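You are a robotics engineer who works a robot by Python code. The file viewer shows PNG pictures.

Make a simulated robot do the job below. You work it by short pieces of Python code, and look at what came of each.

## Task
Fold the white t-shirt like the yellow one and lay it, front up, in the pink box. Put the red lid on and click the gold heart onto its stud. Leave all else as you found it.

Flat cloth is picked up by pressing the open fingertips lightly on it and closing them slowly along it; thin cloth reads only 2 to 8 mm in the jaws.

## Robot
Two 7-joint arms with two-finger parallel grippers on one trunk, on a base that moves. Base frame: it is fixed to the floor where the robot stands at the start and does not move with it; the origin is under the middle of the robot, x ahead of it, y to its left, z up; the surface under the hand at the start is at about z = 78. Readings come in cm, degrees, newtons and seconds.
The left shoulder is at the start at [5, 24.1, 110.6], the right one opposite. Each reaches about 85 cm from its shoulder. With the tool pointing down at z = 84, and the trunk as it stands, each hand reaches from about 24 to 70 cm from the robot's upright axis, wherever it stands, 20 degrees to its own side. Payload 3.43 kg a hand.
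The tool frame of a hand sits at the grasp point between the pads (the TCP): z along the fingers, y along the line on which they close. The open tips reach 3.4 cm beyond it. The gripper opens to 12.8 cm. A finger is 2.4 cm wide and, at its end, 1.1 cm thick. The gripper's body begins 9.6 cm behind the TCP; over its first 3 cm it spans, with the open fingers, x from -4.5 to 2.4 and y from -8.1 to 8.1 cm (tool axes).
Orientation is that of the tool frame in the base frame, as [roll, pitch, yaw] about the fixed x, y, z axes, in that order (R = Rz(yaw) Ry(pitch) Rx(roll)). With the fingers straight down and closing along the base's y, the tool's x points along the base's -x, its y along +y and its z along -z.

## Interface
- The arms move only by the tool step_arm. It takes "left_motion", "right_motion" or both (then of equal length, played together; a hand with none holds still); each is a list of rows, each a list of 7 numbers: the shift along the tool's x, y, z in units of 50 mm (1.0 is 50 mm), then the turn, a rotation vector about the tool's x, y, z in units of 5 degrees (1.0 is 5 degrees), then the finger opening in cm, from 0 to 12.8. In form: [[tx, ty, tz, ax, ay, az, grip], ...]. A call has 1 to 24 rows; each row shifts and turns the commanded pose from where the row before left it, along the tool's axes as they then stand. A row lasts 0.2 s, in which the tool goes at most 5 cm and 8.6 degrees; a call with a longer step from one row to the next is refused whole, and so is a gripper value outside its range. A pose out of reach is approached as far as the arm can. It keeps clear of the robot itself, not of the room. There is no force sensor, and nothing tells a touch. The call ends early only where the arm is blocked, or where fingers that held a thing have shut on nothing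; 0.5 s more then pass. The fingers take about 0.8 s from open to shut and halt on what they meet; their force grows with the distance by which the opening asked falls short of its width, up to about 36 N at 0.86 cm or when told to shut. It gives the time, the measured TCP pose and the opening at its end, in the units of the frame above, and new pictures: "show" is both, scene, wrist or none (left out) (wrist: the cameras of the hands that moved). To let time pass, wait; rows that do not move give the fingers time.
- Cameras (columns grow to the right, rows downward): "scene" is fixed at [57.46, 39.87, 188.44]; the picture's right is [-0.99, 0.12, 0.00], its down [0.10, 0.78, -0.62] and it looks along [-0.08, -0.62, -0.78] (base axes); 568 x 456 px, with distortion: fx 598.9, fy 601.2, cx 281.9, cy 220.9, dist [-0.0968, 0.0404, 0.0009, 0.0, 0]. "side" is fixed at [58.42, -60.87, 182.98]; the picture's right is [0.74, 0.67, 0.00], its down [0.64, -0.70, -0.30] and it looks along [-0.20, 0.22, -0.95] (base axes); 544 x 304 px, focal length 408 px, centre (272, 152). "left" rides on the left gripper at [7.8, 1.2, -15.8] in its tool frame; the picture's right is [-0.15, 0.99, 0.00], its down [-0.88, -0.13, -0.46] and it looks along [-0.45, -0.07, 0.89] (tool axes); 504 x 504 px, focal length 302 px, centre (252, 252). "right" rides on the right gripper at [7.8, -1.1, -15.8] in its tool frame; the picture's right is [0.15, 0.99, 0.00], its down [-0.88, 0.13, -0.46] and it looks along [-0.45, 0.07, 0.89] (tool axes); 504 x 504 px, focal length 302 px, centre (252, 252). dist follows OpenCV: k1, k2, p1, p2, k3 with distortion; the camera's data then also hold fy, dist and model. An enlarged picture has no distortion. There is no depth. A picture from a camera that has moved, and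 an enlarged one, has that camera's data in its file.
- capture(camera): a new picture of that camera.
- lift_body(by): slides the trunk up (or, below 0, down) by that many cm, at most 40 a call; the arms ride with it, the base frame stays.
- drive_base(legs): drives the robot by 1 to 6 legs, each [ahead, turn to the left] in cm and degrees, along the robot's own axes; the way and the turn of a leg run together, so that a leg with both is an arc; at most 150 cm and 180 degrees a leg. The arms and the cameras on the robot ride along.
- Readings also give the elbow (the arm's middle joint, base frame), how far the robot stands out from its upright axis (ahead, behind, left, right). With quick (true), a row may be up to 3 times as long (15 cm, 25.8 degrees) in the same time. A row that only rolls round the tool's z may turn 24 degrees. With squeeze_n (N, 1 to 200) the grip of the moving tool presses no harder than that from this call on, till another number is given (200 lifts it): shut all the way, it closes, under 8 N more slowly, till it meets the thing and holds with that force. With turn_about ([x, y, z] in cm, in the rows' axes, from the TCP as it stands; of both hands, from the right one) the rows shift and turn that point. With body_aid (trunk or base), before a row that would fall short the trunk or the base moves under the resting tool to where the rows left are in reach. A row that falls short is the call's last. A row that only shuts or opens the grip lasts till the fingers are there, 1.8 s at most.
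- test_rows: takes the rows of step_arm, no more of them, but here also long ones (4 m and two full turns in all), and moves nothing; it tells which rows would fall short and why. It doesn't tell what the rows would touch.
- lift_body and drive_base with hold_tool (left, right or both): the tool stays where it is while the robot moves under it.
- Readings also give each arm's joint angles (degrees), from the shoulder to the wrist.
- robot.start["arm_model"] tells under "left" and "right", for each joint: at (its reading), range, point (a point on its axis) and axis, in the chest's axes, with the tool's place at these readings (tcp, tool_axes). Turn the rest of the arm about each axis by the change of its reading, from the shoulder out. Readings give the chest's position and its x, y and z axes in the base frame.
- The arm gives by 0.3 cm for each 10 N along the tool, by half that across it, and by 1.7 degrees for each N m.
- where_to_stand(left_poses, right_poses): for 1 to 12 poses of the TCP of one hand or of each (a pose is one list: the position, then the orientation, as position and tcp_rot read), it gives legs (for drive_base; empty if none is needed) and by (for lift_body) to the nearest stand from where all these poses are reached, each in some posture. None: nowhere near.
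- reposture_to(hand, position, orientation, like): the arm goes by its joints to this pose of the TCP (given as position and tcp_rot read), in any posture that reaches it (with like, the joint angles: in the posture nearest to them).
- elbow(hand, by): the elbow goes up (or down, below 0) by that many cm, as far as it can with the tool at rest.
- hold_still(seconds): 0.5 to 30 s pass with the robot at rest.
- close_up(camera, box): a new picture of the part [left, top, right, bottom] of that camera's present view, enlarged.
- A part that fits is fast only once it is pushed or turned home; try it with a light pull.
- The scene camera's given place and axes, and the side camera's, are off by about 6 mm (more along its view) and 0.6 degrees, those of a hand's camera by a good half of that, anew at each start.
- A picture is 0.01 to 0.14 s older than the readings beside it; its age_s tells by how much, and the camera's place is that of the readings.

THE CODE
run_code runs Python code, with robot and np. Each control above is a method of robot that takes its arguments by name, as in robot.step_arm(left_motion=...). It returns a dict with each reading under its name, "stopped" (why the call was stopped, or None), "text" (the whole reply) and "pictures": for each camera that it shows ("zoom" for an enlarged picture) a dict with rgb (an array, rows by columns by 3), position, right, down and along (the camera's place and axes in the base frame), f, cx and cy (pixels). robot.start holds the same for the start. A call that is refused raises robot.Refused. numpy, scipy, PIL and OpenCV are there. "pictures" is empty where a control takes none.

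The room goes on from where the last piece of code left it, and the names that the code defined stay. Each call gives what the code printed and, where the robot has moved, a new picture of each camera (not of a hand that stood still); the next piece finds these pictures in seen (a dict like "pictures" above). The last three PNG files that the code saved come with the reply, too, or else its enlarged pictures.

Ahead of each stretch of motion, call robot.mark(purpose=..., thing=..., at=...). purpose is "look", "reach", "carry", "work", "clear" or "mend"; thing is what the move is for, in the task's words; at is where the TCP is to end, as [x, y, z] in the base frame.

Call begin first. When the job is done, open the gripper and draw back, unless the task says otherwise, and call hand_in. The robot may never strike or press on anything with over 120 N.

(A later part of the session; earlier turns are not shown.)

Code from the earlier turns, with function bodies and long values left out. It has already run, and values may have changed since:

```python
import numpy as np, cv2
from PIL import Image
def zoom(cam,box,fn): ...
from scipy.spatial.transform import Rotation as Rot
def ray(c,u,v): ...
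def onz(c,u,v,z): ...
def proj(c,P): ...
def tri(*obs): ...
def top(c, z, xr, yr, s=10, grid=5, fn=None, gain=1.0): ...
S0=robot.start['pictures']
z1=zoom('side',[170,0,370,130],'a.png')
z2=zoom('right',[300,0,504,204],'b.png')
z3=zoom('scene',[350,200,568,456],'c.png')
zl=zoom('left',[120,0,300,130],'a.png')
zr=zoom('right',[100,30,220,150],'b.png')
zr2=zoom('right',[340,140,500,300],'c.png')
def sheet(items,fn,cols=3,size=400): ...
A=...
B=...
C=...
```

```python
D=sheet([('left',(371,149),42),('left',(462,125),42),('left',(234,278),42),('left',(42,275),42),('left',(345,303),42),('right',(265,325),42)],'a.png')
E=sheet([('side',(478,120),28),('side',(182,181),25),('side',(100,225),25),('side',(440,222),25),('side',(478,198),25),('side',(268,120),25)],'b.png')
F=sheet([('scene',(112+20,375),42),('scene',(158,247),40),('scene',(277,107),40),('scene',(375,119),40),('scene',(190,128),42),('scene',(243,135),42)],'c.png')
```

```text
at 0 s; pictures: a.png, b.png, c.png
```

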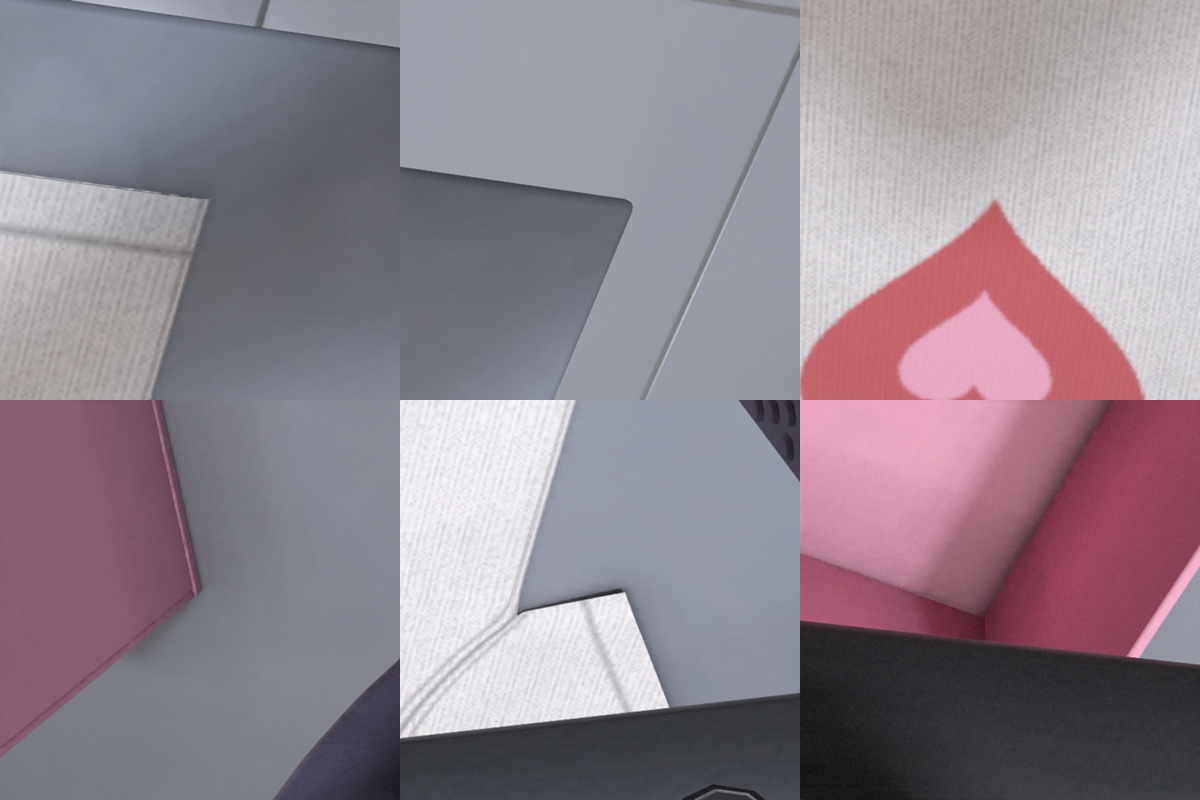

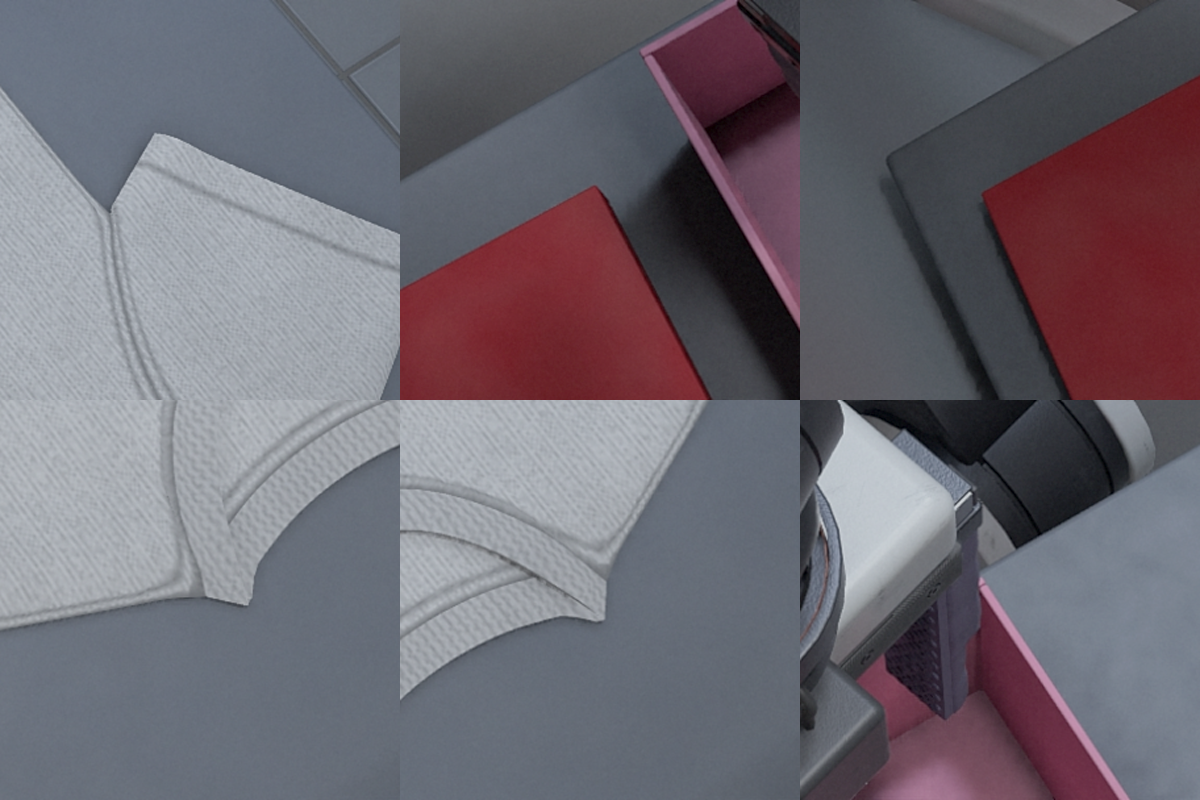

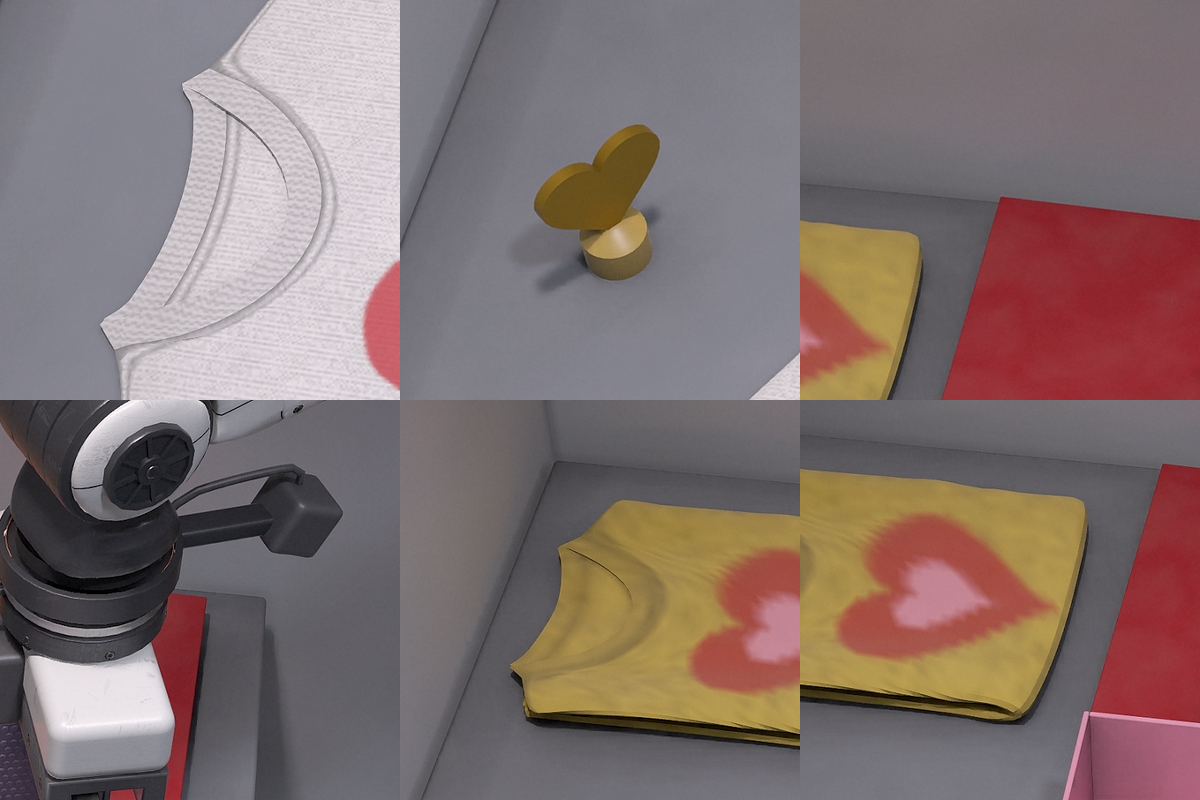

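```python
from scipy.optimize import least_squares
zl['cam']='left';zr['cam']='right';zr2['cam']='right'
def o(Z,u,v,size=400,cols=3):
    i=int(v//size)*cols+int(u//size); return (Z[i],u%size,v%size)
OBS={
'hemR':[(zl,5,321),(zr2,367,246),o(A,192,204)],
'hemL':[o(A,589,186),o(D,209,200)],
'tabFL':[o(A,990,176),o(D,635,202)],
'tabFR':[o(E,885,158),o(F,266,599)],
'htip':[o(B,199,185),o(C,202,198),o(D,996,199)],
'ptip':[o(B,269,276),o(C,108,184),o(D,984,289)],
'slRlow':[o(B,595,201),o(C,693,236)],
'pitR':[o(B,707,188),o(C,640,304)],
'pitL':[o(E,110,210),o(D,519,613)],
'slLlow':[o(E,155,134),o(D,624,593)],
'colR':[o(E,248,604),o(F,182,85)],
'colL':[o(E,604,620),o(F,100,323)],
'boxFarL':[o(A,211,596),o(C,998,141)],
'boxFarR':[o(A,591,600),o(C,199,597)],
'boxNearR':[o(A,992,597),o(C,606,602),(zr,166,122)],
'boxNearL':[(zr2,175,141),o(E,984,579)],
'boxFarLbot':[o(A,174,651),o(C,1008,269),o(D,200,591)],
'stud':[o(B,191,604),o(C,1002,593)],
'lidNearL':[o(E,597,185),(zr,115,106)],
'lidNearR':[o(E,982,192),o(F,206,598)],
'hnotch':[o(B,1001,603),o(F,594,166)],
}
PL={'hemR':('t',.15),'hemL':('t',.15),'tabFL':('t',-.1),'tabFR':('t',-.1),'htip':('t',.3),'ptip':('t',.3),'slRlow':('t',.2),'pitR':('t',.15),'pitL':('t',.15),'slLlow':('t',.2),'colR':('t',.2),'colL':('t',.2),'boxFarLbot':('t',0.05),
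 'boxFarL':('b',0),'boxFarR':('b',0),'boxNearR':('b',0),'boxNearL':('b',0),'lidNearL':('l',0),'lidNearR':('l',0)}
CAMS=['scene','side','left','right']
CORR={k:np.zeros(6) for k in CAMS}
def fix(c,cam=None,corr=None):
    cam=cam or c['cam']; p=(corr or CORR)[cam]
    M=np.stack([c['right'],c['down'],c['along']],1)
    M2=M@Rot.from_rotvec(np.radians(p[3:6])).as_matrix()
    d=dict(c);d['position']=np.array(c['position'])+M@p[:3];d['right'],d['down'],d['along']=M2.T
    return d
def ba(OBS,PL,extra=None,verbose=True):
    names=list(OBS);pls=sorted(set(v[0] for v in PL.values()))
    P0=np.array([tri(*[(fix(c),u,v) for c,u,v in OBS[n]])[0] for n in names])
    z0=[np.mean([P0[names.index(n)][2] for n in PL if PL[n][0]==k]) for k in pls]
    sig={'scene':[.35,.35,.6,.35,.35,.35],'side':[.35,.35,.6,.35,.35,.35],'left':[.2,.2,.3,.2,.2,.2],'right':[.2,.2,.3,.2,.2,.2]}
    def unpack(x):
        return {k:x[6*i:6*i+6] for i,k in enumerate(CAMS)},dict(zip(pls,x[24:24+len(pls)])),dict(zip(names,x[24+len(pls):].reshape(-1,3)))
    def res(x):
        co,zs,P=unpack(x);r=[]
        for k in CAMS:r+=list(co[k]/np.array(sig[k]))
        for n in names:
            for c,u,v in OBS[n]:
                cc=fix(c,corr=co);d=np.linalg.norm(P[n]-cc['position'])
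                r+=list((proj(cc,P[n])-[u,v])/c['f']*d/0.06)
            if n in PL:r.append((P[n][2]-zs[PL[n][0]]-PL[n][1])/(0.1 if PL[n][0]=='t' else 0.04))
        if extra:r+=extra(P,zs)
        return np.array(r)
    x0=np.concatenate([np.concatenate([CORR[k] for k in CAMS]),z0,P0.ravel()])
    s=least_squares(res,x0,loss='soft_l1',f_scale=2)
    co,zs,P=unpack(s.x)
    cov=np.linalg.inv(s.jac.T@s.jac);sd=np.sqrt(np.diag(cov))
    if verbose:
        print('cost',s.cost,len(s.fun)-len(s.x));print({k:v.round(2) for k,v in co.items()});print(zs,sd[24:24+len(pls)])
        for i,n in enumerate(names):print(n,P[n].round(2),sd[24+len(pls)+3*i:][:3].round(2),tri(*[(fix(c,corr=co),u,v) for c,u,v in OBS[n]])[1])
    return co,zs,P
co,zs,P=ba(OBS,PL)
CORR=co
d=P['tabFL']-P['tabFR'];print('table yaw',np.degrees(np.arctan2(-d[0],d[1])))
```

```text
cost 13.342158463894885 47
{'scene': array([-0.14, -0.07,  0.41,  0.6 , -0.18,  0.14]), 'side': array([ 0.63, -0.01, -0.69,  0.13, -0.02, -0.01]), 'left': array([-0.07, -0.05,  0.12,  0.21, -0.15, -0.04]), 'right': array([ 0.04, -0.1 , -0.19,  0.06,  0.08,  0.03])}
{'b': np.float64(87.24016629773911), 'l': np.float64(79.65371022422006), 't': np.float64(77.76559801101192)} [0.25535431 0.30695031 0.28283876]
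hemR [ 35.53 -18.21  77.85] [0.18 0.17 0.28] [0.01, 0.01, 0.01]
hemL [44.59 14.04 77.93] [0.19 0.24 0.3 ] [0.02, 0.02]
tabFL [43.56 26.62 77.61] [0.21 0.31 0.3 ] [0.03, 0.03]
tabFR [ 13.   -81.89  77.6 ] [0.25 0.32 0.3 ] [0.02, 0.02]
htip [61.9  -8.23 78.07] [0.21 0.18 0.29] [0.01, 0.01, 0.01]
ptip [65.58 -9.29 78.09] [0.22 0.19 0.29] [0.04, 0.03, 0.02]
slRlow [ 58.41 -28.52  78.08] [0.2  0.18 0.29] [0.01, 0.01]
pitR [ 60.89 -25.6   77.94] [0.21 0.18 0.29] [0.01, 0.01]
pitL [70.03  7.14 77.93] [0.24 0.23 0.29] [0.0, 0.0]
slLlow [69.53 10.91 78.07] [0.24 0.24 0.29] [0.01, 0.01]
colR [ 82.27 -19.6   77.93] [0.27 0.2  0.29] [0.0, 0.0]
colL [85.22 -9.14 77.95] [0.28 0.21 0.29] [0.02, 0.02]
boxFarL [ 56.53 -39.44  87.24] [0.2  0.18 0.26] [0.0, 0.0]
boxFarR [ 50.31 -61.29  87.24] [0.2  0.24 0.26] [0.06, 0.06]
boxNearR [ 24.72 -54.1   87.24] [0.19 0.21 0.26] [0.01, 0.03, 0.02]
boxNearL [ 30.9  -32.15  87.24] [0.17 0.17 0.26] [0.02, 0.02]
boxFarLbot [ 56.58 -39.53  77.77] [0.2  0.19 0.29] [0.02, 0.01, 0.01]
stud [ 33.76 -73.12  81.01] [0.21 0.28 0.31] [0.04, 0.04]
lidNearL [ 24.23 -57.69  79.65] [0.2  0.23 0.31] [0.0, 0.0]
lidNearR [ 17.03 -80.11  79.65] [0.23 0.32 0.31] [0.01, 0.01]
hnotch [ 75.32 -42.28  84.21] [0.25 0.2  0.28] [0.04, 0.04]
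table yaw -15.730151859911238
at 0 s; pictures: none, as the robot has not moved
```

```python
TY=np.radians(-15.73);U=np.array([np.cos(TY),np.sin(TY),0]);V=np.array([-np.sin(TY),np.cos(TY),0]);Z=np.array([0,0,1.])
RT=np.stack([U,V,Z],1)
def T(p): return np.asarray(p,float)@RT      # base->table
def Bs(p): return np.asarray(p,float)@RT.T    # table->base
ZT=77.77
for n in P: print(n,T(P[n]).round(2))
def topT(c,z,ur,vr,s=10,grid=5,fn=None,gain=1.0,gamma=1.0):
    H=int((ur[1]-ur[0])*s);W=int((vr[1]-vr[0])*s)
    X=ur[1]-(np.arange(H)+.5)/s;Y=vr[1]-(np.arange(W)+.5)/s
    Pp=Bs(np.stack([np.repeat(X[:,None],W,1),np.repeat(Y[None],H,0),np.full((H,W),z)],-1))
    uv=proj(c,Pp).astype(np.float32)
    im=cv2.remap(c['rgb'],uv[...,0],uv[...,1],cv2.INTER_CUBIC)
    im=np.clip(255*(im/255.)**gamma*gain,0,255).astype(np.uint8)
    if grid:
        ov=im.copy()
        xs=range(int(np.ceil(ur[0]/grid)*grid),int(ur[1])+1,grid);ys=range(int(np.ceil(vr[0]/grid)*grid),int(vr[1])+1,grid)
        for x in xs: r=int((ur[1]-x)*s);cv2.line(ov,(0,r),(W,r),(0,255,255),1)
        for y in ys: r=int((vr[1]-y)*s);cv2.line(ov,(r,0),(r,H),(0,255,255),1)
        im=cv2.addWeighted(ov,.3,im,.7,0)
        for x in xs: cv2.putText(im,str(x),(1,int((ur[1]-x)*s)+4),0,.4,(255,255,0),1)
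        for y in ys: cv2.putText(im,str(y),(int((vr[1]-y)*s)-10,12),0,.4,(255,255,0),1)
    if fn: Image.fromarray(im).save(fn)
    return im
def zc(cam,box):
    z=robot.close_up(camera=cam,box=[int(b) for b in box])['pictures']['zoom'];z['cam']=cam;return fix(z)
zy=zc('scene',[160,90,280,180]);topT(zy,79.2,(62,96),(-74,-42),s=25,fn='a.png',gain=1.3)
zw=zc('side',[300,40,520,240]);topT(zw,78,(33,95),(-25,40),s=15,fn='b.png',gain=1.3)
```

```text
hemR [39.14 -7.9  77.85]
hemL [39.12 25.6  77.93]
tabFL [34.71 37.44 77.61]
tabFR [ 34.71 -75.29  77.6 ]
htip [61.82  8.86 78.07]
ptip [65.64  8.84 78.09]
slRlow [ 63.96 -11.62  78.08]
pitR [65.55 -8.13 77.94]
pitL [65.48 25.86 77.93]
slLlow [63.96 29.35 78.07]
colR [84.5   3.44 77.93]
colL [84.5  14.3  77.95]
boxFarL [ 65.1  -22.64  87.24]
boxFarR [ 65.05 -45.35  87.24]
boxNearR [ 38.47 -45.37  87.24]
boxNearL [ 38.46 -22.57  87.24]
boxFarLbot [ 65.18 -22.71  77.77]
stud [ 52.32 -61.23  81.01]
lidNearL [ 38.96 -48.96  79.65]
lidNearR [ 38.11 -72.49  79.65]
hnotch [ 83.96 -20.28  84.21]
at 0 s; pictures: a.png, b.png
```

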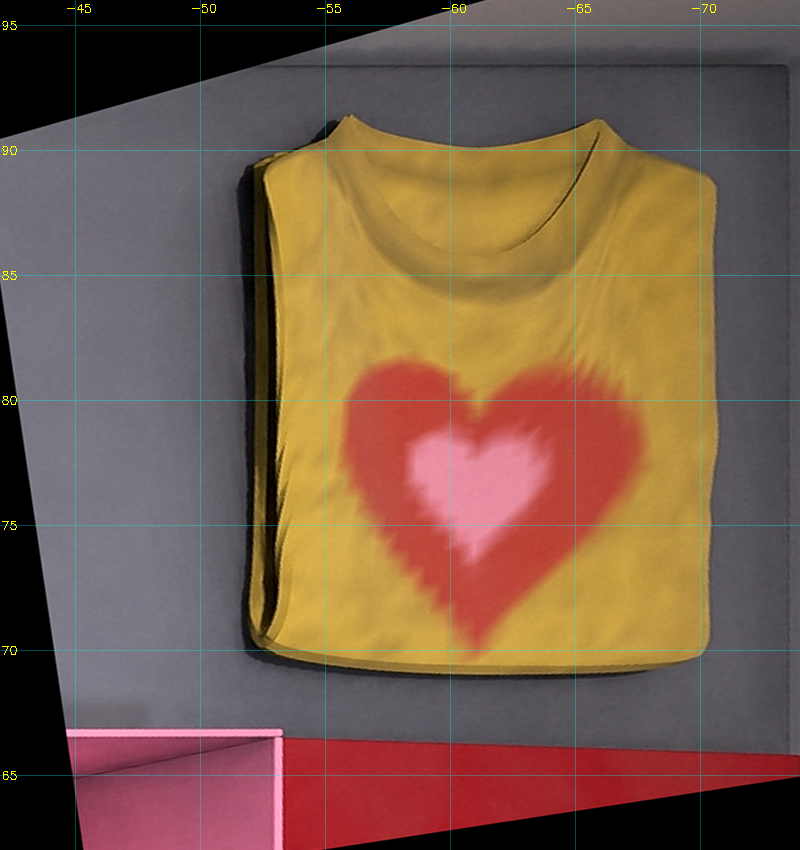

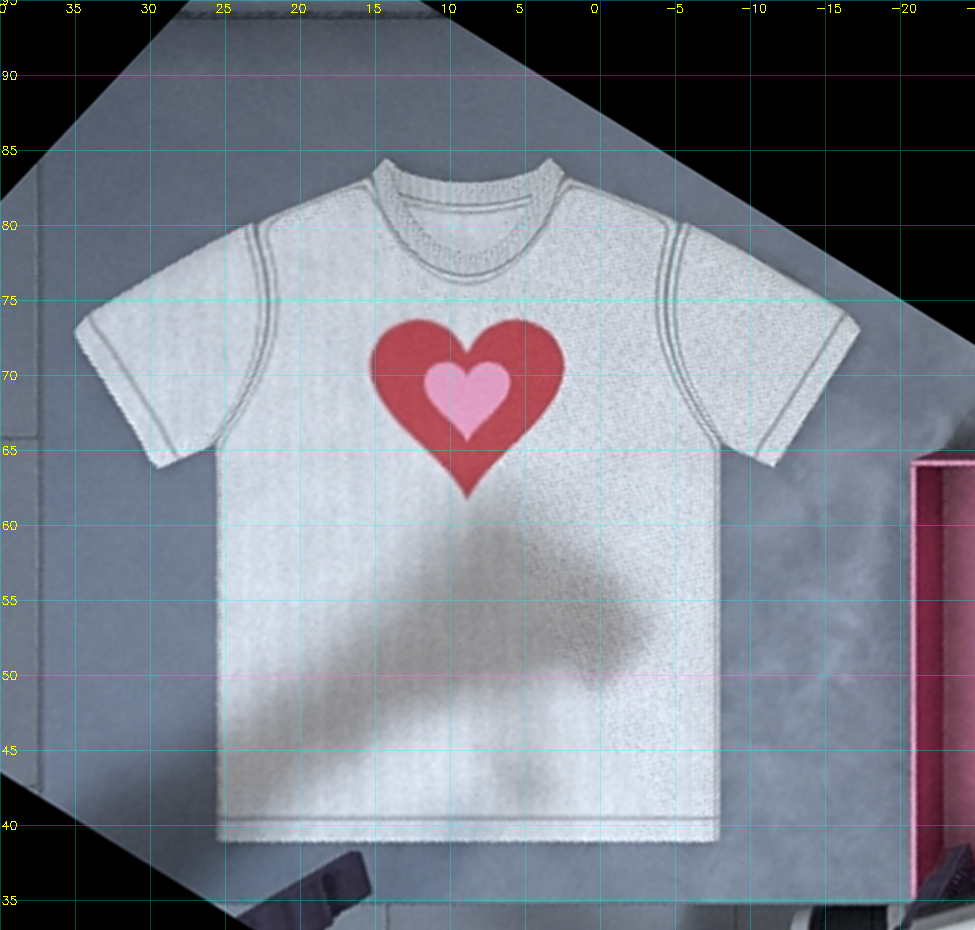

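```python
print('knee corner',tri((fix(z2,'right'),390/2,402/2),(fix(zl),128,68)), tri((fix(z2,'right'),640/2,443/2),(fix(zl),255,45)))
AM=robot.start['arm_model']
def fk(hand,q):
    m=AM[hand];R=np.eye(3);t=np.zeros(3);pts=[];axs=[]
    for i in range(7):
        p=np.array(m['point'][i]);a=np.array(m['axis'][i]);a=a/np.linalg.norm(a)
        pts.append(R@p+t);axs.append(R@a)
        Ri=Rot.from_rotvec(a*np.radians(q[i]-m['at'][i])).as_matrix()
        t=R@(p-Ri@p)+t;R=R@Ri
    return R@np.array(m['tcp'])+t,R@np.array(m['tool_axes']).T,np.array(pts),np.array(axs)
def Rz(d):return Rot.from_euler('z',d,degrees=True).as_matrix()
def Ry(d):return Rot.from_euler('y',d,degrees=True).as_matrix()
def Rx(d):return Rot.from_euler('x',d,degrees=True).as_matrix()
DOWN=np.diag([-1.,1,-1])
def tool(yaw=0,pitch=0,roll=0):
    # table frame; pitch>0: fingers point away (+u); roll>0: fingers point to +v
    return Rx(roll)@Ry(-pitch)@Rz(yaw)@DOWN
def ik(hand,p,R,stand,q0,iters=60):
    # p,R in table frame; stand=(u,v,heading,chest z)
    Rc=Rz(stand[2]);pc=Rc.T@(np.array(p)-[stand[0],stand[1],stand[3]]);Rt=Rc.T@R
    rg=np.array(AM[hand]['range']);q=np.array(q0,float);mid=rg.mean(1);half=(rg[:,1]-rg[:,0])/2
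    for it in range(iters):
        t,Rr,pts,axs=fk(hand,q)
        e=np.concatenate([pc-t,20*Rot.from_matrix(Rt@Rr.T).as_rotvec()])
        J=np.vstack([np.cross(axs,t-pts).T,20*axs.T])
        Ji=J.T@np.linalg.inv(J@J.T+1.0*np.eye(6))
        g=-((q-mid)/half)**5*0.05*(it<iters-10)
        dq=Ji@e+(np.eye(7)-np.linalg.pinv(J)@J)@g
        dq*=min(1,0.2/max(abs(dq).max(),1e-9))
        q=np.clip(q+np.degrees(dq),rg[:,0]+1,rg[:,1]-1)
    t,Rr,pts,axs=fk(hand,q)
    err=np.linalg.norm(pc-t)+20*np.linalg.norm(Rot.from_matrix(Rt@Rr.T).as_rotvec())
    return q,err,(pts@Rc.T+[stand[0],stand[1],stand[3]])
def tcp(tip,R): return np.array(tip,float)-3.4*R[:,2]
np.set_printoptions(suppress=True,linewidth=170,precision=2)
for stand in [(8,2.3,16,110.6),(6.5,2.6,28,110.6)]:
  for pit in (20,30,40):
    print(stand,pit)
    q=AM['right']['at'];R=tool(0,pit)
    for tip in [(79.5,0,90),(79.5,18,78),(79.5,9,87),(79.5,0,95),(79.5,0,78),(79.5,18,95)]:
        q,e,pts=ik('right',tcp(tip,R),R,stand,q);print('  R',tip,q.round(0),round(e,2),pts[3].round(0))
  q=AM['left']['at'];R=tool(0,0)
  for tip in [(41,18,78),(41,0,95),(41,0,78),(41,18,95)]:
        q,e,pts=ik('left',tcp(tip,R),R,stand,q);print('  L',tip,q.round(0),round(e,2),pts[3].round(0))
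```

```text
knee corner (array([ 18.71452475, -18.34374652,  37.30709324]), [0.07, 0.07]) (array([18.99777207, -7.77048584, 39.34459706]), [0.13, 0.13])
(8, 2.3, 16, 110.6) 20
  R (79.5, 0, 90) [-65. 146.  60.  65. 100. -67.  55.] 14.7 [ 47. -28. 121.]
  R (79.5, 18, 78) [-65. 146.  56.  63.  96. -55.  77.] 45.98 [ 48. -28. 121.]
  R (79.5, 9, 87) [-65. 146.  61.  62.  99. -65.  64.] 29.21 [ 47. -28. 121.]
  R (79.5, 0, 95) [-65. 146.  67.  62.  98. -75.  52.] 13.96 [ 47. -28. 121.]
  R (79.5, 0, 78) [-65. 146.  46.  69. 101. -49.  62.] 22.0 [ 48. -28. 121.]
  R (79.5, 18, 95) [-65. 146.  71.  55.  98. -76.  66.] 41.39 [ 47. -28. 121.]
(8, 2.3, 16, 110.6) 30
  R (79.5, 0, 90) [-65. 146.  59.  78.  85. -61.  69.] 9.92 [ 47. -28. 121.]
  R (79.5, 18, 78) [-65. 146.  55.  73.  78. -55.  94.] 44.86 [ 48. -28. 121.]
  R (79.5, 9, 87) [-65. 146.  60.  73.  83. -61.  78.] 26.17 [ 47. -28. 121.]
  R (79.5, 0, 95) [-65. 146.  66.  75.  86. -69.  65.] 8.3 [ 47. -28. 121.]
  R (79.5, 0, 78) [-65. 146.  45.  79.  80. -45.  82.] 19.35 [ 48. -28. 121.]
  R (79.5, 18, 95) [-65. 146.  71.  65.  85. -72.  77.] 38.49 [ 47. -28. 121.]
(8, 2.3, 16, 110.6) 40
  R (79.5, 0, 90) [-65. 146.  57.  88.  69. -59.  85.] 7.31 [ 47. -28. 121.]
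  R (79.5, 18, 78) [-65. 146.  54.  81.  60. -59. 111.] 45.52 [ 48. -28. 121.]
  R (79.5, 9, 87) [-65. 146.  59.  83.  67. -61.  93.] 24.98 [ 47. -28. 121.]
  R (79.5, 0, 95) [-65. 146.  64.  87.  72. -65.  78.] 4.6 [ 47. -28. 121.]
  R (79.5, 0, 78) [-65. 146.  43.  88.  57. -47. 104.] 19.14 [ 48. -28. 120.]
  R (79.5, 18, 95) [-65. 146.  70.  75.  72. -72.  89.] 36.94 [ 47. -28. 121.]
  L (41, 18, 78) [  93.   25. -104.  114.   87.  -77.   74.] 0.0 [ 31.  46. 112.]
  L (41, 0, 95) [111.  -6. -88.  91. 111. -89.  82.] 0.0 [ 35.  29. 122.]
  L (41, 0, 78) [  91.   -8. -101.   95.   90.  -79.   86.] 0.0 [ 37.  29. 111.]
  L (41, 18, 95) [111.  26. -91. 111. 111. -91.  70.] 0.0 [ 29.  45. 121.]
(6.5, 2.6, 28, 110.6) 20
  R (79.5, 0, 90) [-58. 143.  42.  75. 106. -61.  57.] 0.0 [ 50. -21. 123.]
  R (79.5, 18, 78) [-65. 146.  48.  59. 103. -54.  71.] 31.38 [ 52. -19. 121.]
  R (79.5, 9, 87) [-65. 146.  53.  64. 101. -64.  62.] 11.06 [ 51. -19. 121.]
  R (79.5, 0, 95) [-56. 142.  48.  72. 105. -69.  54.] 0.0 [ 50. -22. 124.]
  R (79.5, 0, 78) [-65. 146.  32.  74. 105. -44.  62.] 4.36 [ 52. -19. 120.]
  R (79.5, 18, 95) [-65. 146.  66.  51.  99. -77.  62.] 25.37 [ 51. -19. 121.]
(6.5, 2.6, 28, 110.6) 30
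  R (79.5, 0, 90) [-54. 141.  38.  88.  90. -54.  73.] 0.0 [ 49. -23. 124.]
  R (79.5, 18, 78) [-65. 146.  48.  70.  83. -52.  89.] 29.61 [ 52. -19. 121.]
  R (79.5, 9, 87) [-65. 146.  52.  77.  85. -60.  78.] 7.23 [ 51. -19. 121.]
  R (79.5, 0, 95) [-52. 139.  45.  86.  91. -62.  68.] 0.0 [ 49. -24. 125.]
  R (79.5, 0, 78) [-65. 146.  30.  85.  80. -40.  87.] 1.33 [ 52. -19. 120.]
  R (79.5, 18, 95) [-65. 146.  66.  63.  86. -73.  73.] 21.27 [ 51. -19. 121.]
(6.5, 2.6, 28, 110.6) 40
  R (79.5, 0, 90) [-53. 140.  36.  98.  70. -53.  92.] 0.0 [ 49. -24. 124.]
  R (79.5, 18, 78) [-65. 146.  47.  78.  64. -55. 108.] 29.99 [ 52. -19. 121.]
  R (79.5, 9, 87) [-65. 146.  50.  86.  68. -59.  94.] 5.97 [ 52. -19. 121.]
  R (79.5, 0, 95) [-50. 137.  42.  97.  75. -59.  84.] 0.0 [ 48. -25. 125.]
  R (79.5, 0, 78) [-65. 146.  28.  93.  56. -43. 111.] 1.86 [ 52. -19. 120.]
  R (79.5, 18, 95) [-65. 146.  65.  74.  73. -72.  86.] 19.0 [ 51. -19. 121.]
  L (41, 18, 78) [  92.    9. -102.   99.   90.  -78.   63.] 0.0 [ 26.  43. 111.]
  L (41, 0, 95) [112. -20. -87.  77. 111. -90.  70.] 0.0 [ 29.  27. 121.]
  L (41, 0, 78) [ 88. -21. -99.  80.  90. -82.  73.] 0.0 [ 31.  28. 109.]
  L (41, 18, 95) [109.   9. -89.  96. 109. -92.  59.] 0.0 [ 24.  43. 120.]
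at 0 s; pictures: none, as the robot has not moved
```

```python
QF=[110,20,-92,76,115,-80,71]
for stand in [(8,2.3,16,110.6),(6.5,2.6,28,110.6),(9.5,3.5,28,115)]:
  for pit in (15,25,35):
    print(stand,pit)
    q=QF;R=tool(0,pit)
    for tip in [(79.5,18,78),(79.5,9,87),(79.5,0,95),(79.5,0,78),(79.5,18,95)]:
        q,e,pts=ik('right',tcp(tip,R),R,stand,q);print('  R',tip,q.round(0),round(e,2),pts[3].round(0),pts[5].round(0))
print(robot.where_to_stand(right_poses=[list(Bs(tcp((79.5,18,78),tool(0,25))))+list(Rot.from_matrix(RT@tool(0,25)).as_euler('xyz',degrees=True))])['text'])
```

```text
(8, 2.3, 16, 110.6) 15
  R (79.5, 18, 78) [  83.  -17. -104.    3.   93.  -68.   39.] 4.19 [ 44.  -1. 107.] [ 69.  15. 104.]
  R (79.5, 9, 87) [ 90. -22. -97.   3.  93. -82.   6.] 27.06 [ 43.   1. 110.] [ 67.  19. 110.]
  R (79.5, 0, 95) [ 95. -22. -96.   3.  91. -95. -39.] 49.2 [ 43.   1. 113.] [ 66.  19. 115.]
  R (79.5, 0, 78) [  93.  -22.  -84.    3.  101.  -96. -115.] 85.29 [ 43.   1. 112.] [ 67.  19. 114.]
  R (79.5, 18, 95) [ 99. -17. -94.   3.  89. -83.  36.] 4.51 [ 44.  -1. 115.] [ 69.  15. 120.]
(8, 2.3, 16, 110.6) 25
  R (79.5, 18, 78) [  83.  -14. -100.   14.   77.  -64.   51.] 0.94 [ 45.  -2. 107.] [ 67.  17. 102.]
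  R (79.5, 9, 87) [ 93.  12. -94.  53.  72. -76.  60.] 0.0 [ 50. -15. 112.] [ 68.   9. 111.]
  R (79.5, 0, 95) [100.  27. -90.  67.  75. -83.  56.] 0.0 [ 50. -24. 115.] [ 68.  -0. 119.]
  R (79.5, 0, 78) [ 81.  27. -91.  67.  63. -70.  62.] 0.0 [ 50. -24. 106.] [ 68.  -0. 102.]
  R (79.5, 18, 95) [ 98. -20. -81.   3.  69. -78.  40.] 0.94 [ 43.   0. 115.] [ 67.  17. 119.]
(8, 2.3, 16, 110.6) 35
  R (79.5, 18, 78) [  83.   -6. -102.   37.   61.  -62.   71.] 0.0 [ 47.  -6. 106.] [ 64.  18. 100.]
  R (79.5, 9, 87) [ 91.  17. -94.  68.  59. -74.  73.] 0.0 [ 50. -18. 111.] [ 64.   9. 109.]
  R (79.5, 0, 95) [ 97.  32. -90.  81.  64. -80.  66.] 0.0 [ 50. -26. 114.] [ 64.  -0. 117.]
  R (79.5, 0, 78) [ 78.  31. -91.  79.  48. -68.  73.] 0.0 [ 49. -26. 105.] [ 64.  -0. 100.]
  R (79.5, 18, 95) [ 95.  -4. -84.  41.  58. -80.  62.] 0.0 [ 48.  -7. 113.] [ 64.  18. 117.]
(6.5, 2.6, 28, 110.6) 15
  R (79.5, 18, 78) [ 84.  -3. -94.   8.  83. -72.  40.] 0.1 [ 48.   1. 107.] [ 72.  18. 104.]
  R (79.5, 9, 87) [ 93.  27. -91.  53.  80. -83.  54.] 0.0 [ 53. -14. 112.] [ 73.   9. 113.]
  R (79.5, 0, 95) [101.  41. -90.  64.  83. -91.  50.] 0.0 [ 52. -22. 115.] [ 73.   0. 121.]
  R (79.5, 0, 78) [ 83.  42. -89.  66.  75. -75.  54.] 0.0 [ 53. -22. 107.] [ 73.   0. 104.]
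  R (79.5, 18, 95) [100.  -5. -82.   3.  74. -87.  35.] 0.85 [ 47.   2. 116.] [ 72.  18. 121.]
(6.5, 2.6, 28, 110.6) 25
  R (79.5, 18, 78) [  86.   13. -101.   45.   72.  -68.   67.] 0.0 [ 52.  -7. 108.] [ 68.  18. 102.]
  R (79.5, 9, 87) [ 93.  33. -94.  70.  70. -78.  67.] 0.0 [ 53. -17. 112.] [ 68.   9. 111.]
  R (79.5, 0, 95) [101.  47. -91.  79.  74. -86.  60.] 0.0 [ 52. -25. 115.] [ 68.  -0. 119.]
  R (79.5, 0, 78) [ 81.  47. -91.  80.  62. -70.  66.] 0.0 [ 52. -25. 107.] [ 68.  -0. 102.]
  R (79.5, 18, 95) [ 97.  13. -86.  45.  69. -86.  59.] 0.0 [ 51.  -7. 115.] [ 68.  18. 119.]
(6.5, 2.6, 28, 110.6) 35
  R (79.5, 18, 78) [  86.   17. -104.   59.   58.  -66.   82.] 0.0 [ 52.  -9. 108.] [ 64.  18. 100.]
  R (79.5, 9, 87) [ 92.  37. -96.  81.  58. -77.  78.] 0.0 [ 53. -19. 111.] [ 64.   9. 109.]
  R (79.5, 0, 95) [ 99.  52. -91.  92.  63. -83.  69.] 0.0 [ 51. -27. 114.] [ 64.  -0. 117.]
  R (79.5, 0, 78) [ 77.  50. -91.  90.  47. -69.  78.] 0.0 [ 51. -27. 106.] [ 64.  -0. 100.]
  R (79.5, 18, 95) [ 95.  19. -86.  62.  58. -85.  70.] 0.0 [ 52.  -9. 113.] [ 64.  18. 117.]
(9.5, 3.5, 28, 115) 15
  R (79.5, 18, 78) [ 82.  12. -98.  38.  80. -69.  59.] 0.0 [ 54.  -5. 110.] [ 73.  18. 104.]
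  R (79.5, 9, 87) [ 90.  33. -93.  66.  78. -80.  63.] 0.0 [ 56. -16. 115.] [ 73.   9. 113.]
  R (79.5, 0, 95) [ 97.  48. -91.  77.  81. -88.  57.] 0.0 [ 55. -24. 118.] [ 73.  -0. 121.]
  R (79.5, 0, 78) [ 78.  46. -90.  75.  71. -71.  60.] 0.0 [ 55. -24. 110.] [ 73.  -0. 104.]
  R (79.5, 18, 95) [ 95.  14. -86.  43.  77. -89.  57.] 0.0 [ 55.  -6. 118.] [ 73.  18. 121.]
(9.5, 3.5, 28, 115) 25
  R (79.5, 18, 78) [  83.   17. -103.   56.   67.  -66.   76.] 0.0 [ 55.  -8. 111.] [ 68.  18. 102.]
  R (79.5, 9, 87) [ 89.  37. -95.  80.  66. -77.  74.] 0.0 [ 56. -18. 114.] [ 68.   9. 111.]
  R (79.5, 0, 95) [ 96.  53. -91.  91.  71. -84.  67.] 0.0 [ 54. -27. 117.] [ 68.  -0. 119.]
  R (79.5, 0, 78) [ 75.  50. -91.  86.  57. -68.  73.] 0.0 [ 54. -26. 109.] [ 68.  -0. 102.]
  R (79.5, 18, 95) [ 93.  20. -87.  61.  67. -86.  69.] 0.0 [ 56.  -9. 117.] [ 68.  18. 119.]
(9.5, 3.5, 28, 115) 35
  R (79.5, 18, 78) [  82.   19. -105.   66.   53.  -66.   90.] 0.0 [ 55.  -9. 110.] [ 64.  18. 100.]
  R (79.5, 9, 87) [ 87.  39. -96.  89.  53. -76.  85.] 0.0 [ 56. -20. 114.] [ 64.   9. 109.]
  R (79.5, 0, 95) [ 93.  56. -91. 101.  59. -82.  75.] 0.0 [ 54. -28. 116.] [ 64.  -0. 117.]
  R (79.5, 0, 78) [ 71.  52. -91.  95.  41. -68.  84.] 0.0 [ 53. -27. 108.] [ 64.  -0. 100.]
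  R (79.5, 18, 95) [ 90.  23. -86.  74.  55. -86.  78.] 0.0 [ 56. -11. 115.] [ 64.  18. 117.]
legs: [[0.0, 26.6], [16.77, 0.0], [0.0, -11.6]]
by: 0.0
at 0 s; pictures: scene, side
```

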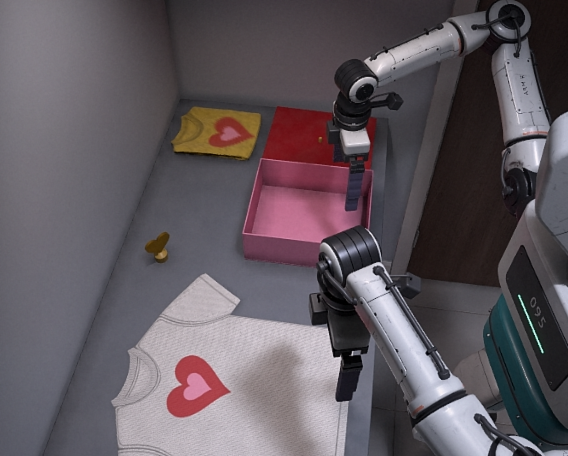

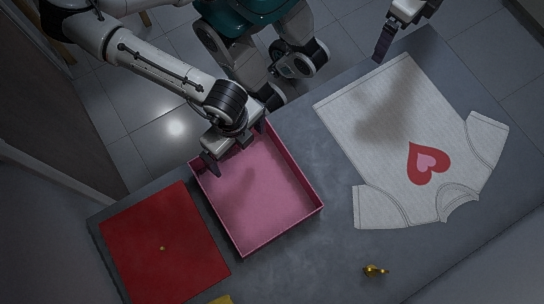

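```python
CMD={};GR={'left':12.8,'right':12.8};LAST={}
def meas(r,h):
    return T(r[h+'_position']),RT.T@Rot.from_euler('xyz',r[h+'_tcp_rot'],degrees=True).as_matrix()
def sync(r,hands=('left','right')):
    for h in hands: CMD[h]=meas(r,h)
def stand(r):
    x,y,hd=r['robot x, y, heading'];p=T(r['chest position']);ax=np.array(r['chest axes'])[0]
    return (p[0],p[1],np.degrees(np.arctan2(ax[1],ax[0]))-np.degrees(TY),p[2])
def rep(r):
    LAST['r']=r
    print('t',r['t'],'stopped',r['stopped'],'stand',np.round(stand(r),1))
    for h in ('left','right'):
        p,R=meas(r,h);s=''
        if h in CMD: s='dev %s %s'%((p-CMD[h][0]).round(2),np.degrees(Rot.from_matrix(R@CMD[h][1].T).as_rotvec()).round(1))
        print(' ',h,'tip',(p+3.4*R[:,2]).round(2),'gap',r[h+'_finger_gap'],s,'q',r[h+'_joint angles'],'elb',T(r[h+'_elbow']).round(0))
def mark(purpose,thing,at): robot.mark(purpose=purpose,thing=thing,at=[float(x) for x in Bs(at)])
mark('reach','white t-shirt',(41,18.1,81.3))
r=robot.lift_body(by=5);rep(r);print(r['text'])
z=zc('right',[300,0,504,204]);Image.fromarray(z['rgb']).save('a.png');zk1=z
z=zc('left',[120,0,300,130]);Image.fromarray(z['rgb']).save('b.png');zk2=z
```

```text
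t 1.2 stopped None stand [  0.   -0.   15.7 115.6]
  left tip [ 43.03   9.82 106.48] gap 12.81  q [116.2, 6.1, -92.3, 76.6, 115.3, -96.3, 71.4] elb [ 25.  33. 129.]
  right tip [ 44.76 -33.65  98.99] gap 12.81  q [7.6, 118.7, -7.9, 113.3, 116.7, -79.8, 16.8] elb [ 19. -48. 130.]
t: 1.2
left_position: [44.08, -2.21, 109.88]
left_tcp_rot: [-179.9, 0.0, 180.0]
left_finger_gap: 12.81
left_joint angles: [116.2, 6.1, -92.3, 76.6, 115.3, -96.3, 71.4]
left_elbow: [32.9, 25.4, 129.3]
right_position: [33.96, -44.52, 102.39]
right_tcp_rot: [-180.0, 0.0, -179.9]
right_finger_gap: 12.81
right_joint angles: [7.6, 118.7, -7.9, 113.3, 116.7, -79.8, 16.8]
right_elbow: [5.0, -51.4, 130.4]
trunk travel left (down, up): [-32.7, 7.4]
robot x, y, heading: [0.1, 0.2, 0.4]
stands out: [48.0, 28.0, 31.0, 58.0]
chest position: [0.02, -0.01, 115.63]
chest axes: [[1.0, 0.0, -0.0002], [0.0, 1.0, 0.0001], [0.0002, -0.0001, 1.0]]
at 1 s; pictures: scene, right, left, side, a.png, b.png
```

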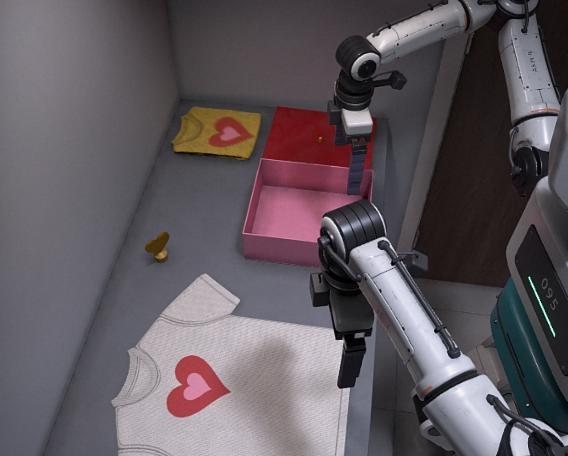

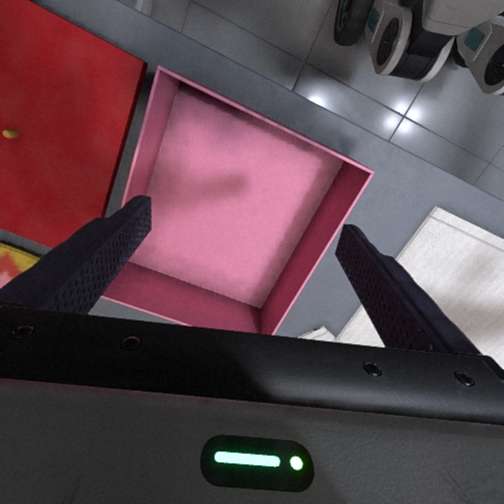

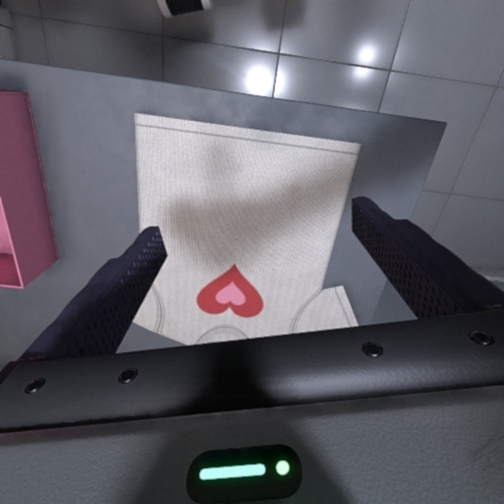

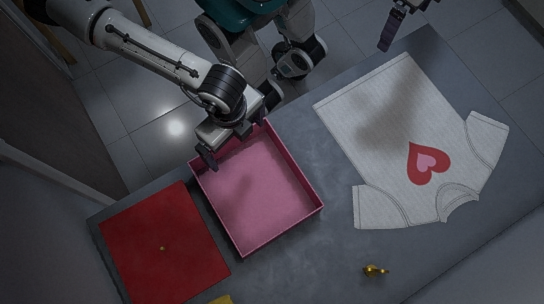

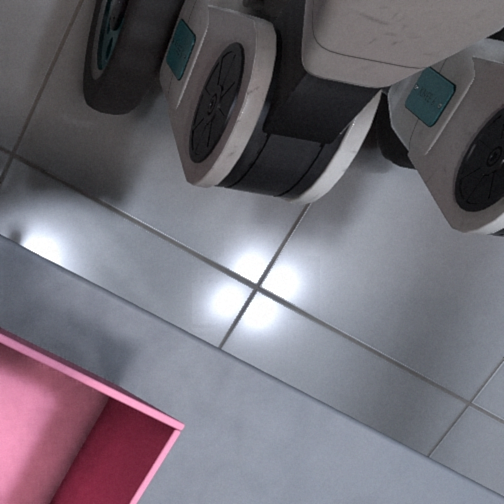

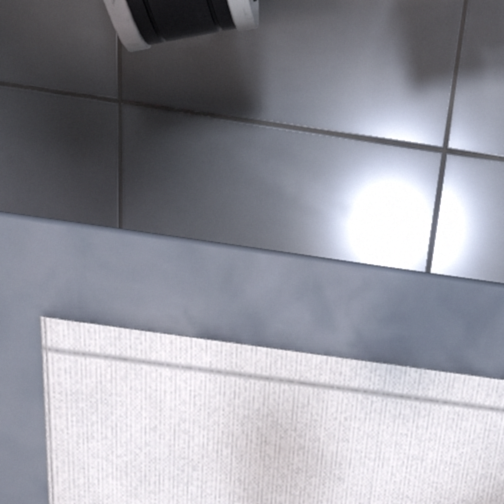

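```python
k,e=tri((zk1,190,184),(zk2,130,52));print(k,e)
OBS['hemR'].append((dict(zk2,cam='left',**{kk:seen['left'][kk] for kk in ('position','right','down','along')}),41,316))
OBS['boxNearL'].append((dict(zk1,cam='right',**{kk:seen['right'][kk] for kk in ('position','right','down','along')}),184,426))
for a in (8.5,9.5):
    uu=a*np.cos(np.radians(19.3));print(a,'knee u',uu+(k[0]+.5)*np.cos(np.radians(23))+18.6*np.sin(np.radians(23)))
```

```text
[ 17.21 -18.37  39.79] [0.09, 0.09]
8.5 knee u 31.595453715907478
9.5 knee u 32.53925466749071
at 1 s; pictures: none, as the robot has not moved
```

```python
r=robot.drive_base(legs=[[9,7]]);rep(r);sync(r);print(r['text'])
st=stand(r)
for pit in (18,22,26):
    q=QF;R=tool(0,pit)
    for tip in [(80,18.1,88),(80,18.1,78.3),(80,0,95),(80,-0.4,78.3),(80,18,95)]:
        q,e,pts=ik('right',tcp(tip,R),R,st,q);print(pit,'  R',tip,q.round(0),round(e,2),pts[3].round(0),pts[5].round(0))
q=r['left_joint angles'];R=tool()
for tip in [(41,18,78),(41,-1,95),(41,-0.4,78),(41,18,95)]:
    q,e,pts=ik('left',tcp(tip,R),R,st,q);print('  L',tip,q.round(0),round(e,2),pts[3].round(0))
```

```text
t 2.8 stopped None stand [  8.2   2.9  22.9 115.6]
  left tip [ 49.63  18.03 106.59] gap 12.81  q [116.3, 6.1, -92.2, 76.6, 115.3, -96.4, 71.4] elb [ 29.  39. 129.]
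  right tip [ 56.73 -24.85  99.06] gap 12.81  q [7.8, 118.7, -7.9, 113.4, 116.7, -79.8, 17.0] elb [ 33. -42. 130.]
t: 2.8
left_position: [52.66, 3.91, 109.99]
left_tcp_rot: [-179.9, 0.0, -172.8]
left_finger_gap: 12.81
left_joint angles: [116.3, 6.1, -92.2, 76.6, 115.3, -96.4, 71.4]
left_elbow: [38.1, 29.9, 129.3]
right_position: [47.86, -39.3, 102.46]
right_tcp_rot: [-180.0, 0.1, -172.8]
right_finger_gap: 12.81
right_joint angles: [7.8, 118.7, -7.9, 113.4, 116.7, -79.8, 17.0]
right_elbow: [20.1, -49.8, 130.4]
trunk travel left (down, up): [-32.8, 7.3]
robot x, y, heading: [8.94, 0.36, 7.3]
stands out: [48.0, 28.0, 31.0, 58.0]
chest position: [8.66, 0.56, 115.63]
chest axes: [[0.9921, 0.1251, 0.0004], [-0.1251, 0.9921, 0.0001], [-0.0004, -0.0001, 1.0]]
18   R (80, 18.1, 88) [ 89.  -4. -96.  17.  82. -75.  46.] 0.0 [ 49.  -1. 115.] [ 72.  18. 114.]
18   R (80, 18.1, 78.3) [ 79. -11. -90.   3.  75. -64.  41.] 0.92 [ 46.   1. 110.] [ 71.  18. 104.]
18   R (80, 0, 95) [ 161.  -22.  -83.    3.   83. -112. -171.] 118.57 [ 25.  -2. 142.] [ 29.  12. 169.]
18   R (80, -0.4, 78.3) [ 169.  -22.  -70.    3.   97. -113. -171.] 134.61 [ 21.  -3. 143.] [ 22.   9. 171.]
18   R (80, 18, 95) [ 160.  -22.  -70.    3.   98.  -97. -171.] 115.9 [ 25.  -2. 142.] [ 30.  12. 169.]
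22   R (80, 18.1, 88) [ 90.   3. -98.  34.  78. -73.  57.] 0.0 [ 51.  -5. 115.] [ 70.  18. 113.]
22   R (80, 18.1, 78.3) [ 78.  -3. -91.  21.  68. -65.  53.] 0.0 [ 49.  -2. 109.] [ 70.  18. 103.]
22   R (80, 0, 95) [ 94.  39. -88.  75.  73. -83.  58.] 0.0 [ 52. -24. 117.] [ 70.  -0. 120.]
22   R (80, -0.4, 78.3) [ 75.  38. -88.  71.  62. -68.  62.] 0.0 [ 52. -24. 109.] [ 70.  -0. 103.]
22   R (80, 18, 95) [ 92.   3. -83.  34.  67. -83.  54.] 0.0 [ 51.  -5. 117.] [ 70.  18. 120.]
26   R (80, 18.1, 88) [  90.    6. -100.   43.   74.  -71.   65.] 0.0 [ 51.  -7. 115.] [ 68.  18. 112.]
26   R (80, 18.1, 78.3) [ 78.   2. -93.  34.  63. -64.  63.] 0.0 [ 50.  -5. 109.] [ 68.  18. 103.]
26   R (80, 0, 95) [ 93.  41. -88.  80.  69. -82.  62.] 0.0 [ 52. -25. 117.] [ 68.  -0. 119.]
26   R (80, -0.4, 78.3) [ 74.  40. -89.  75.  56. -67.  67.] 0.0 [ 52. -25. 109.] [ 68.  -0. 103.]
26   R (80, 18, 95) [ 91.   7. -83.  44.  64. -82.  60.] 0.0 [ 51.  -7. 117.] [ 68.  18. 119.]
  L (41, 18, 78) [  86.   15. -106.  106.   82.  -75.   70.] 0.0 [ 29.  44. 113.]
  L (41, -1, 95) [105. -17. -90.  86. 104. -87.  79.] 0.0 [ 34.  28. 123.]
  L (41, -0.4, 78) [  80.  -17. -102.   85.   82.  -80.   80.] 0.0 [ 34.  28. 110.]
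  L (41, 18, 95) [103.  17. -91. 108. 103. -88.  68.] 0.0 [ 28.  45. 122.]
at 3 s; pictures: scene, right, left, side
```

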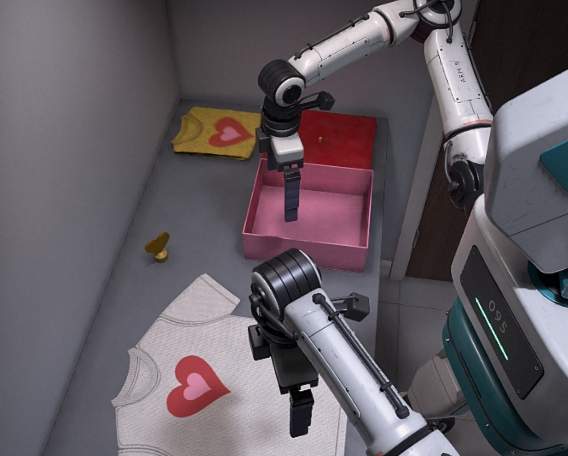

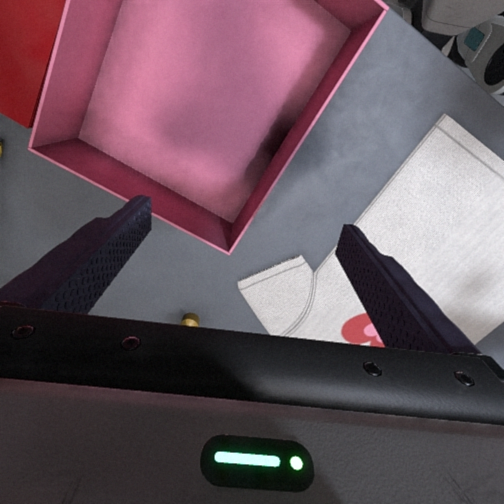

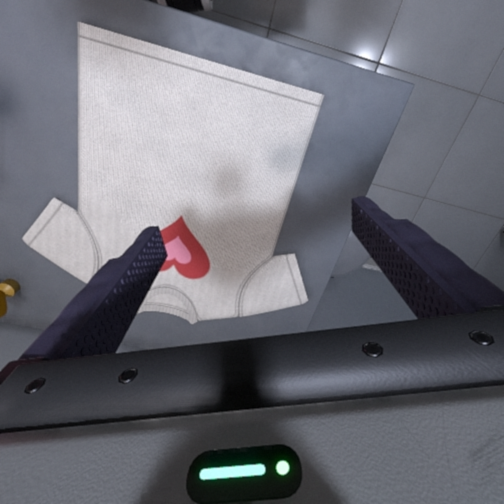

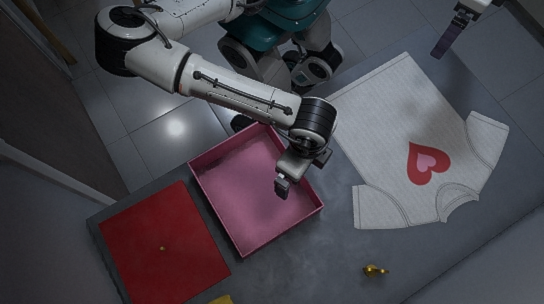

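```python
def pj(cam,n): return tuple(int(round(x)) for x in proj(fix(seen[cam],cam),P[n]))
G=sheet([('left',pj('left',n),42) for n in ('hemR','hemL','htip','colL','slLlow','slRlow')],'a.png')
H=sheet([('right',pj('right',n),42) for n in ('hemR','boxFarL','boxFarR','slRlow','pitR','boxNearL')],'b.png')
for ZZ,ns in ((G,('hemR','hemL','htip','colL','slLlow','slRlow')),(H,('hemR','boxFarL','boxFarR','slRlow','pitR','boxNearL'))):
    for i,(z,n) in enumerate(zip(ZZ,ns)): print(n,(proj(fix(z),P[n])+[400*(i%3),400*(i//3)]).round(0))
```

```text
hemR [198. 108.]
hemL [601. 198.]
htip [999. 198.]
colL [201. 602.]
slLlow [598. 600.]
slRlow [999. 599.]
hemR [200. 200.]
boxFarL [598. 199.]
boxFarR [938. 200.]
slRlow [200. 602.]
pitR [601. 600.]
boxNearL [999. 447.]
at 3 s; pictures: a.png, b.png
```

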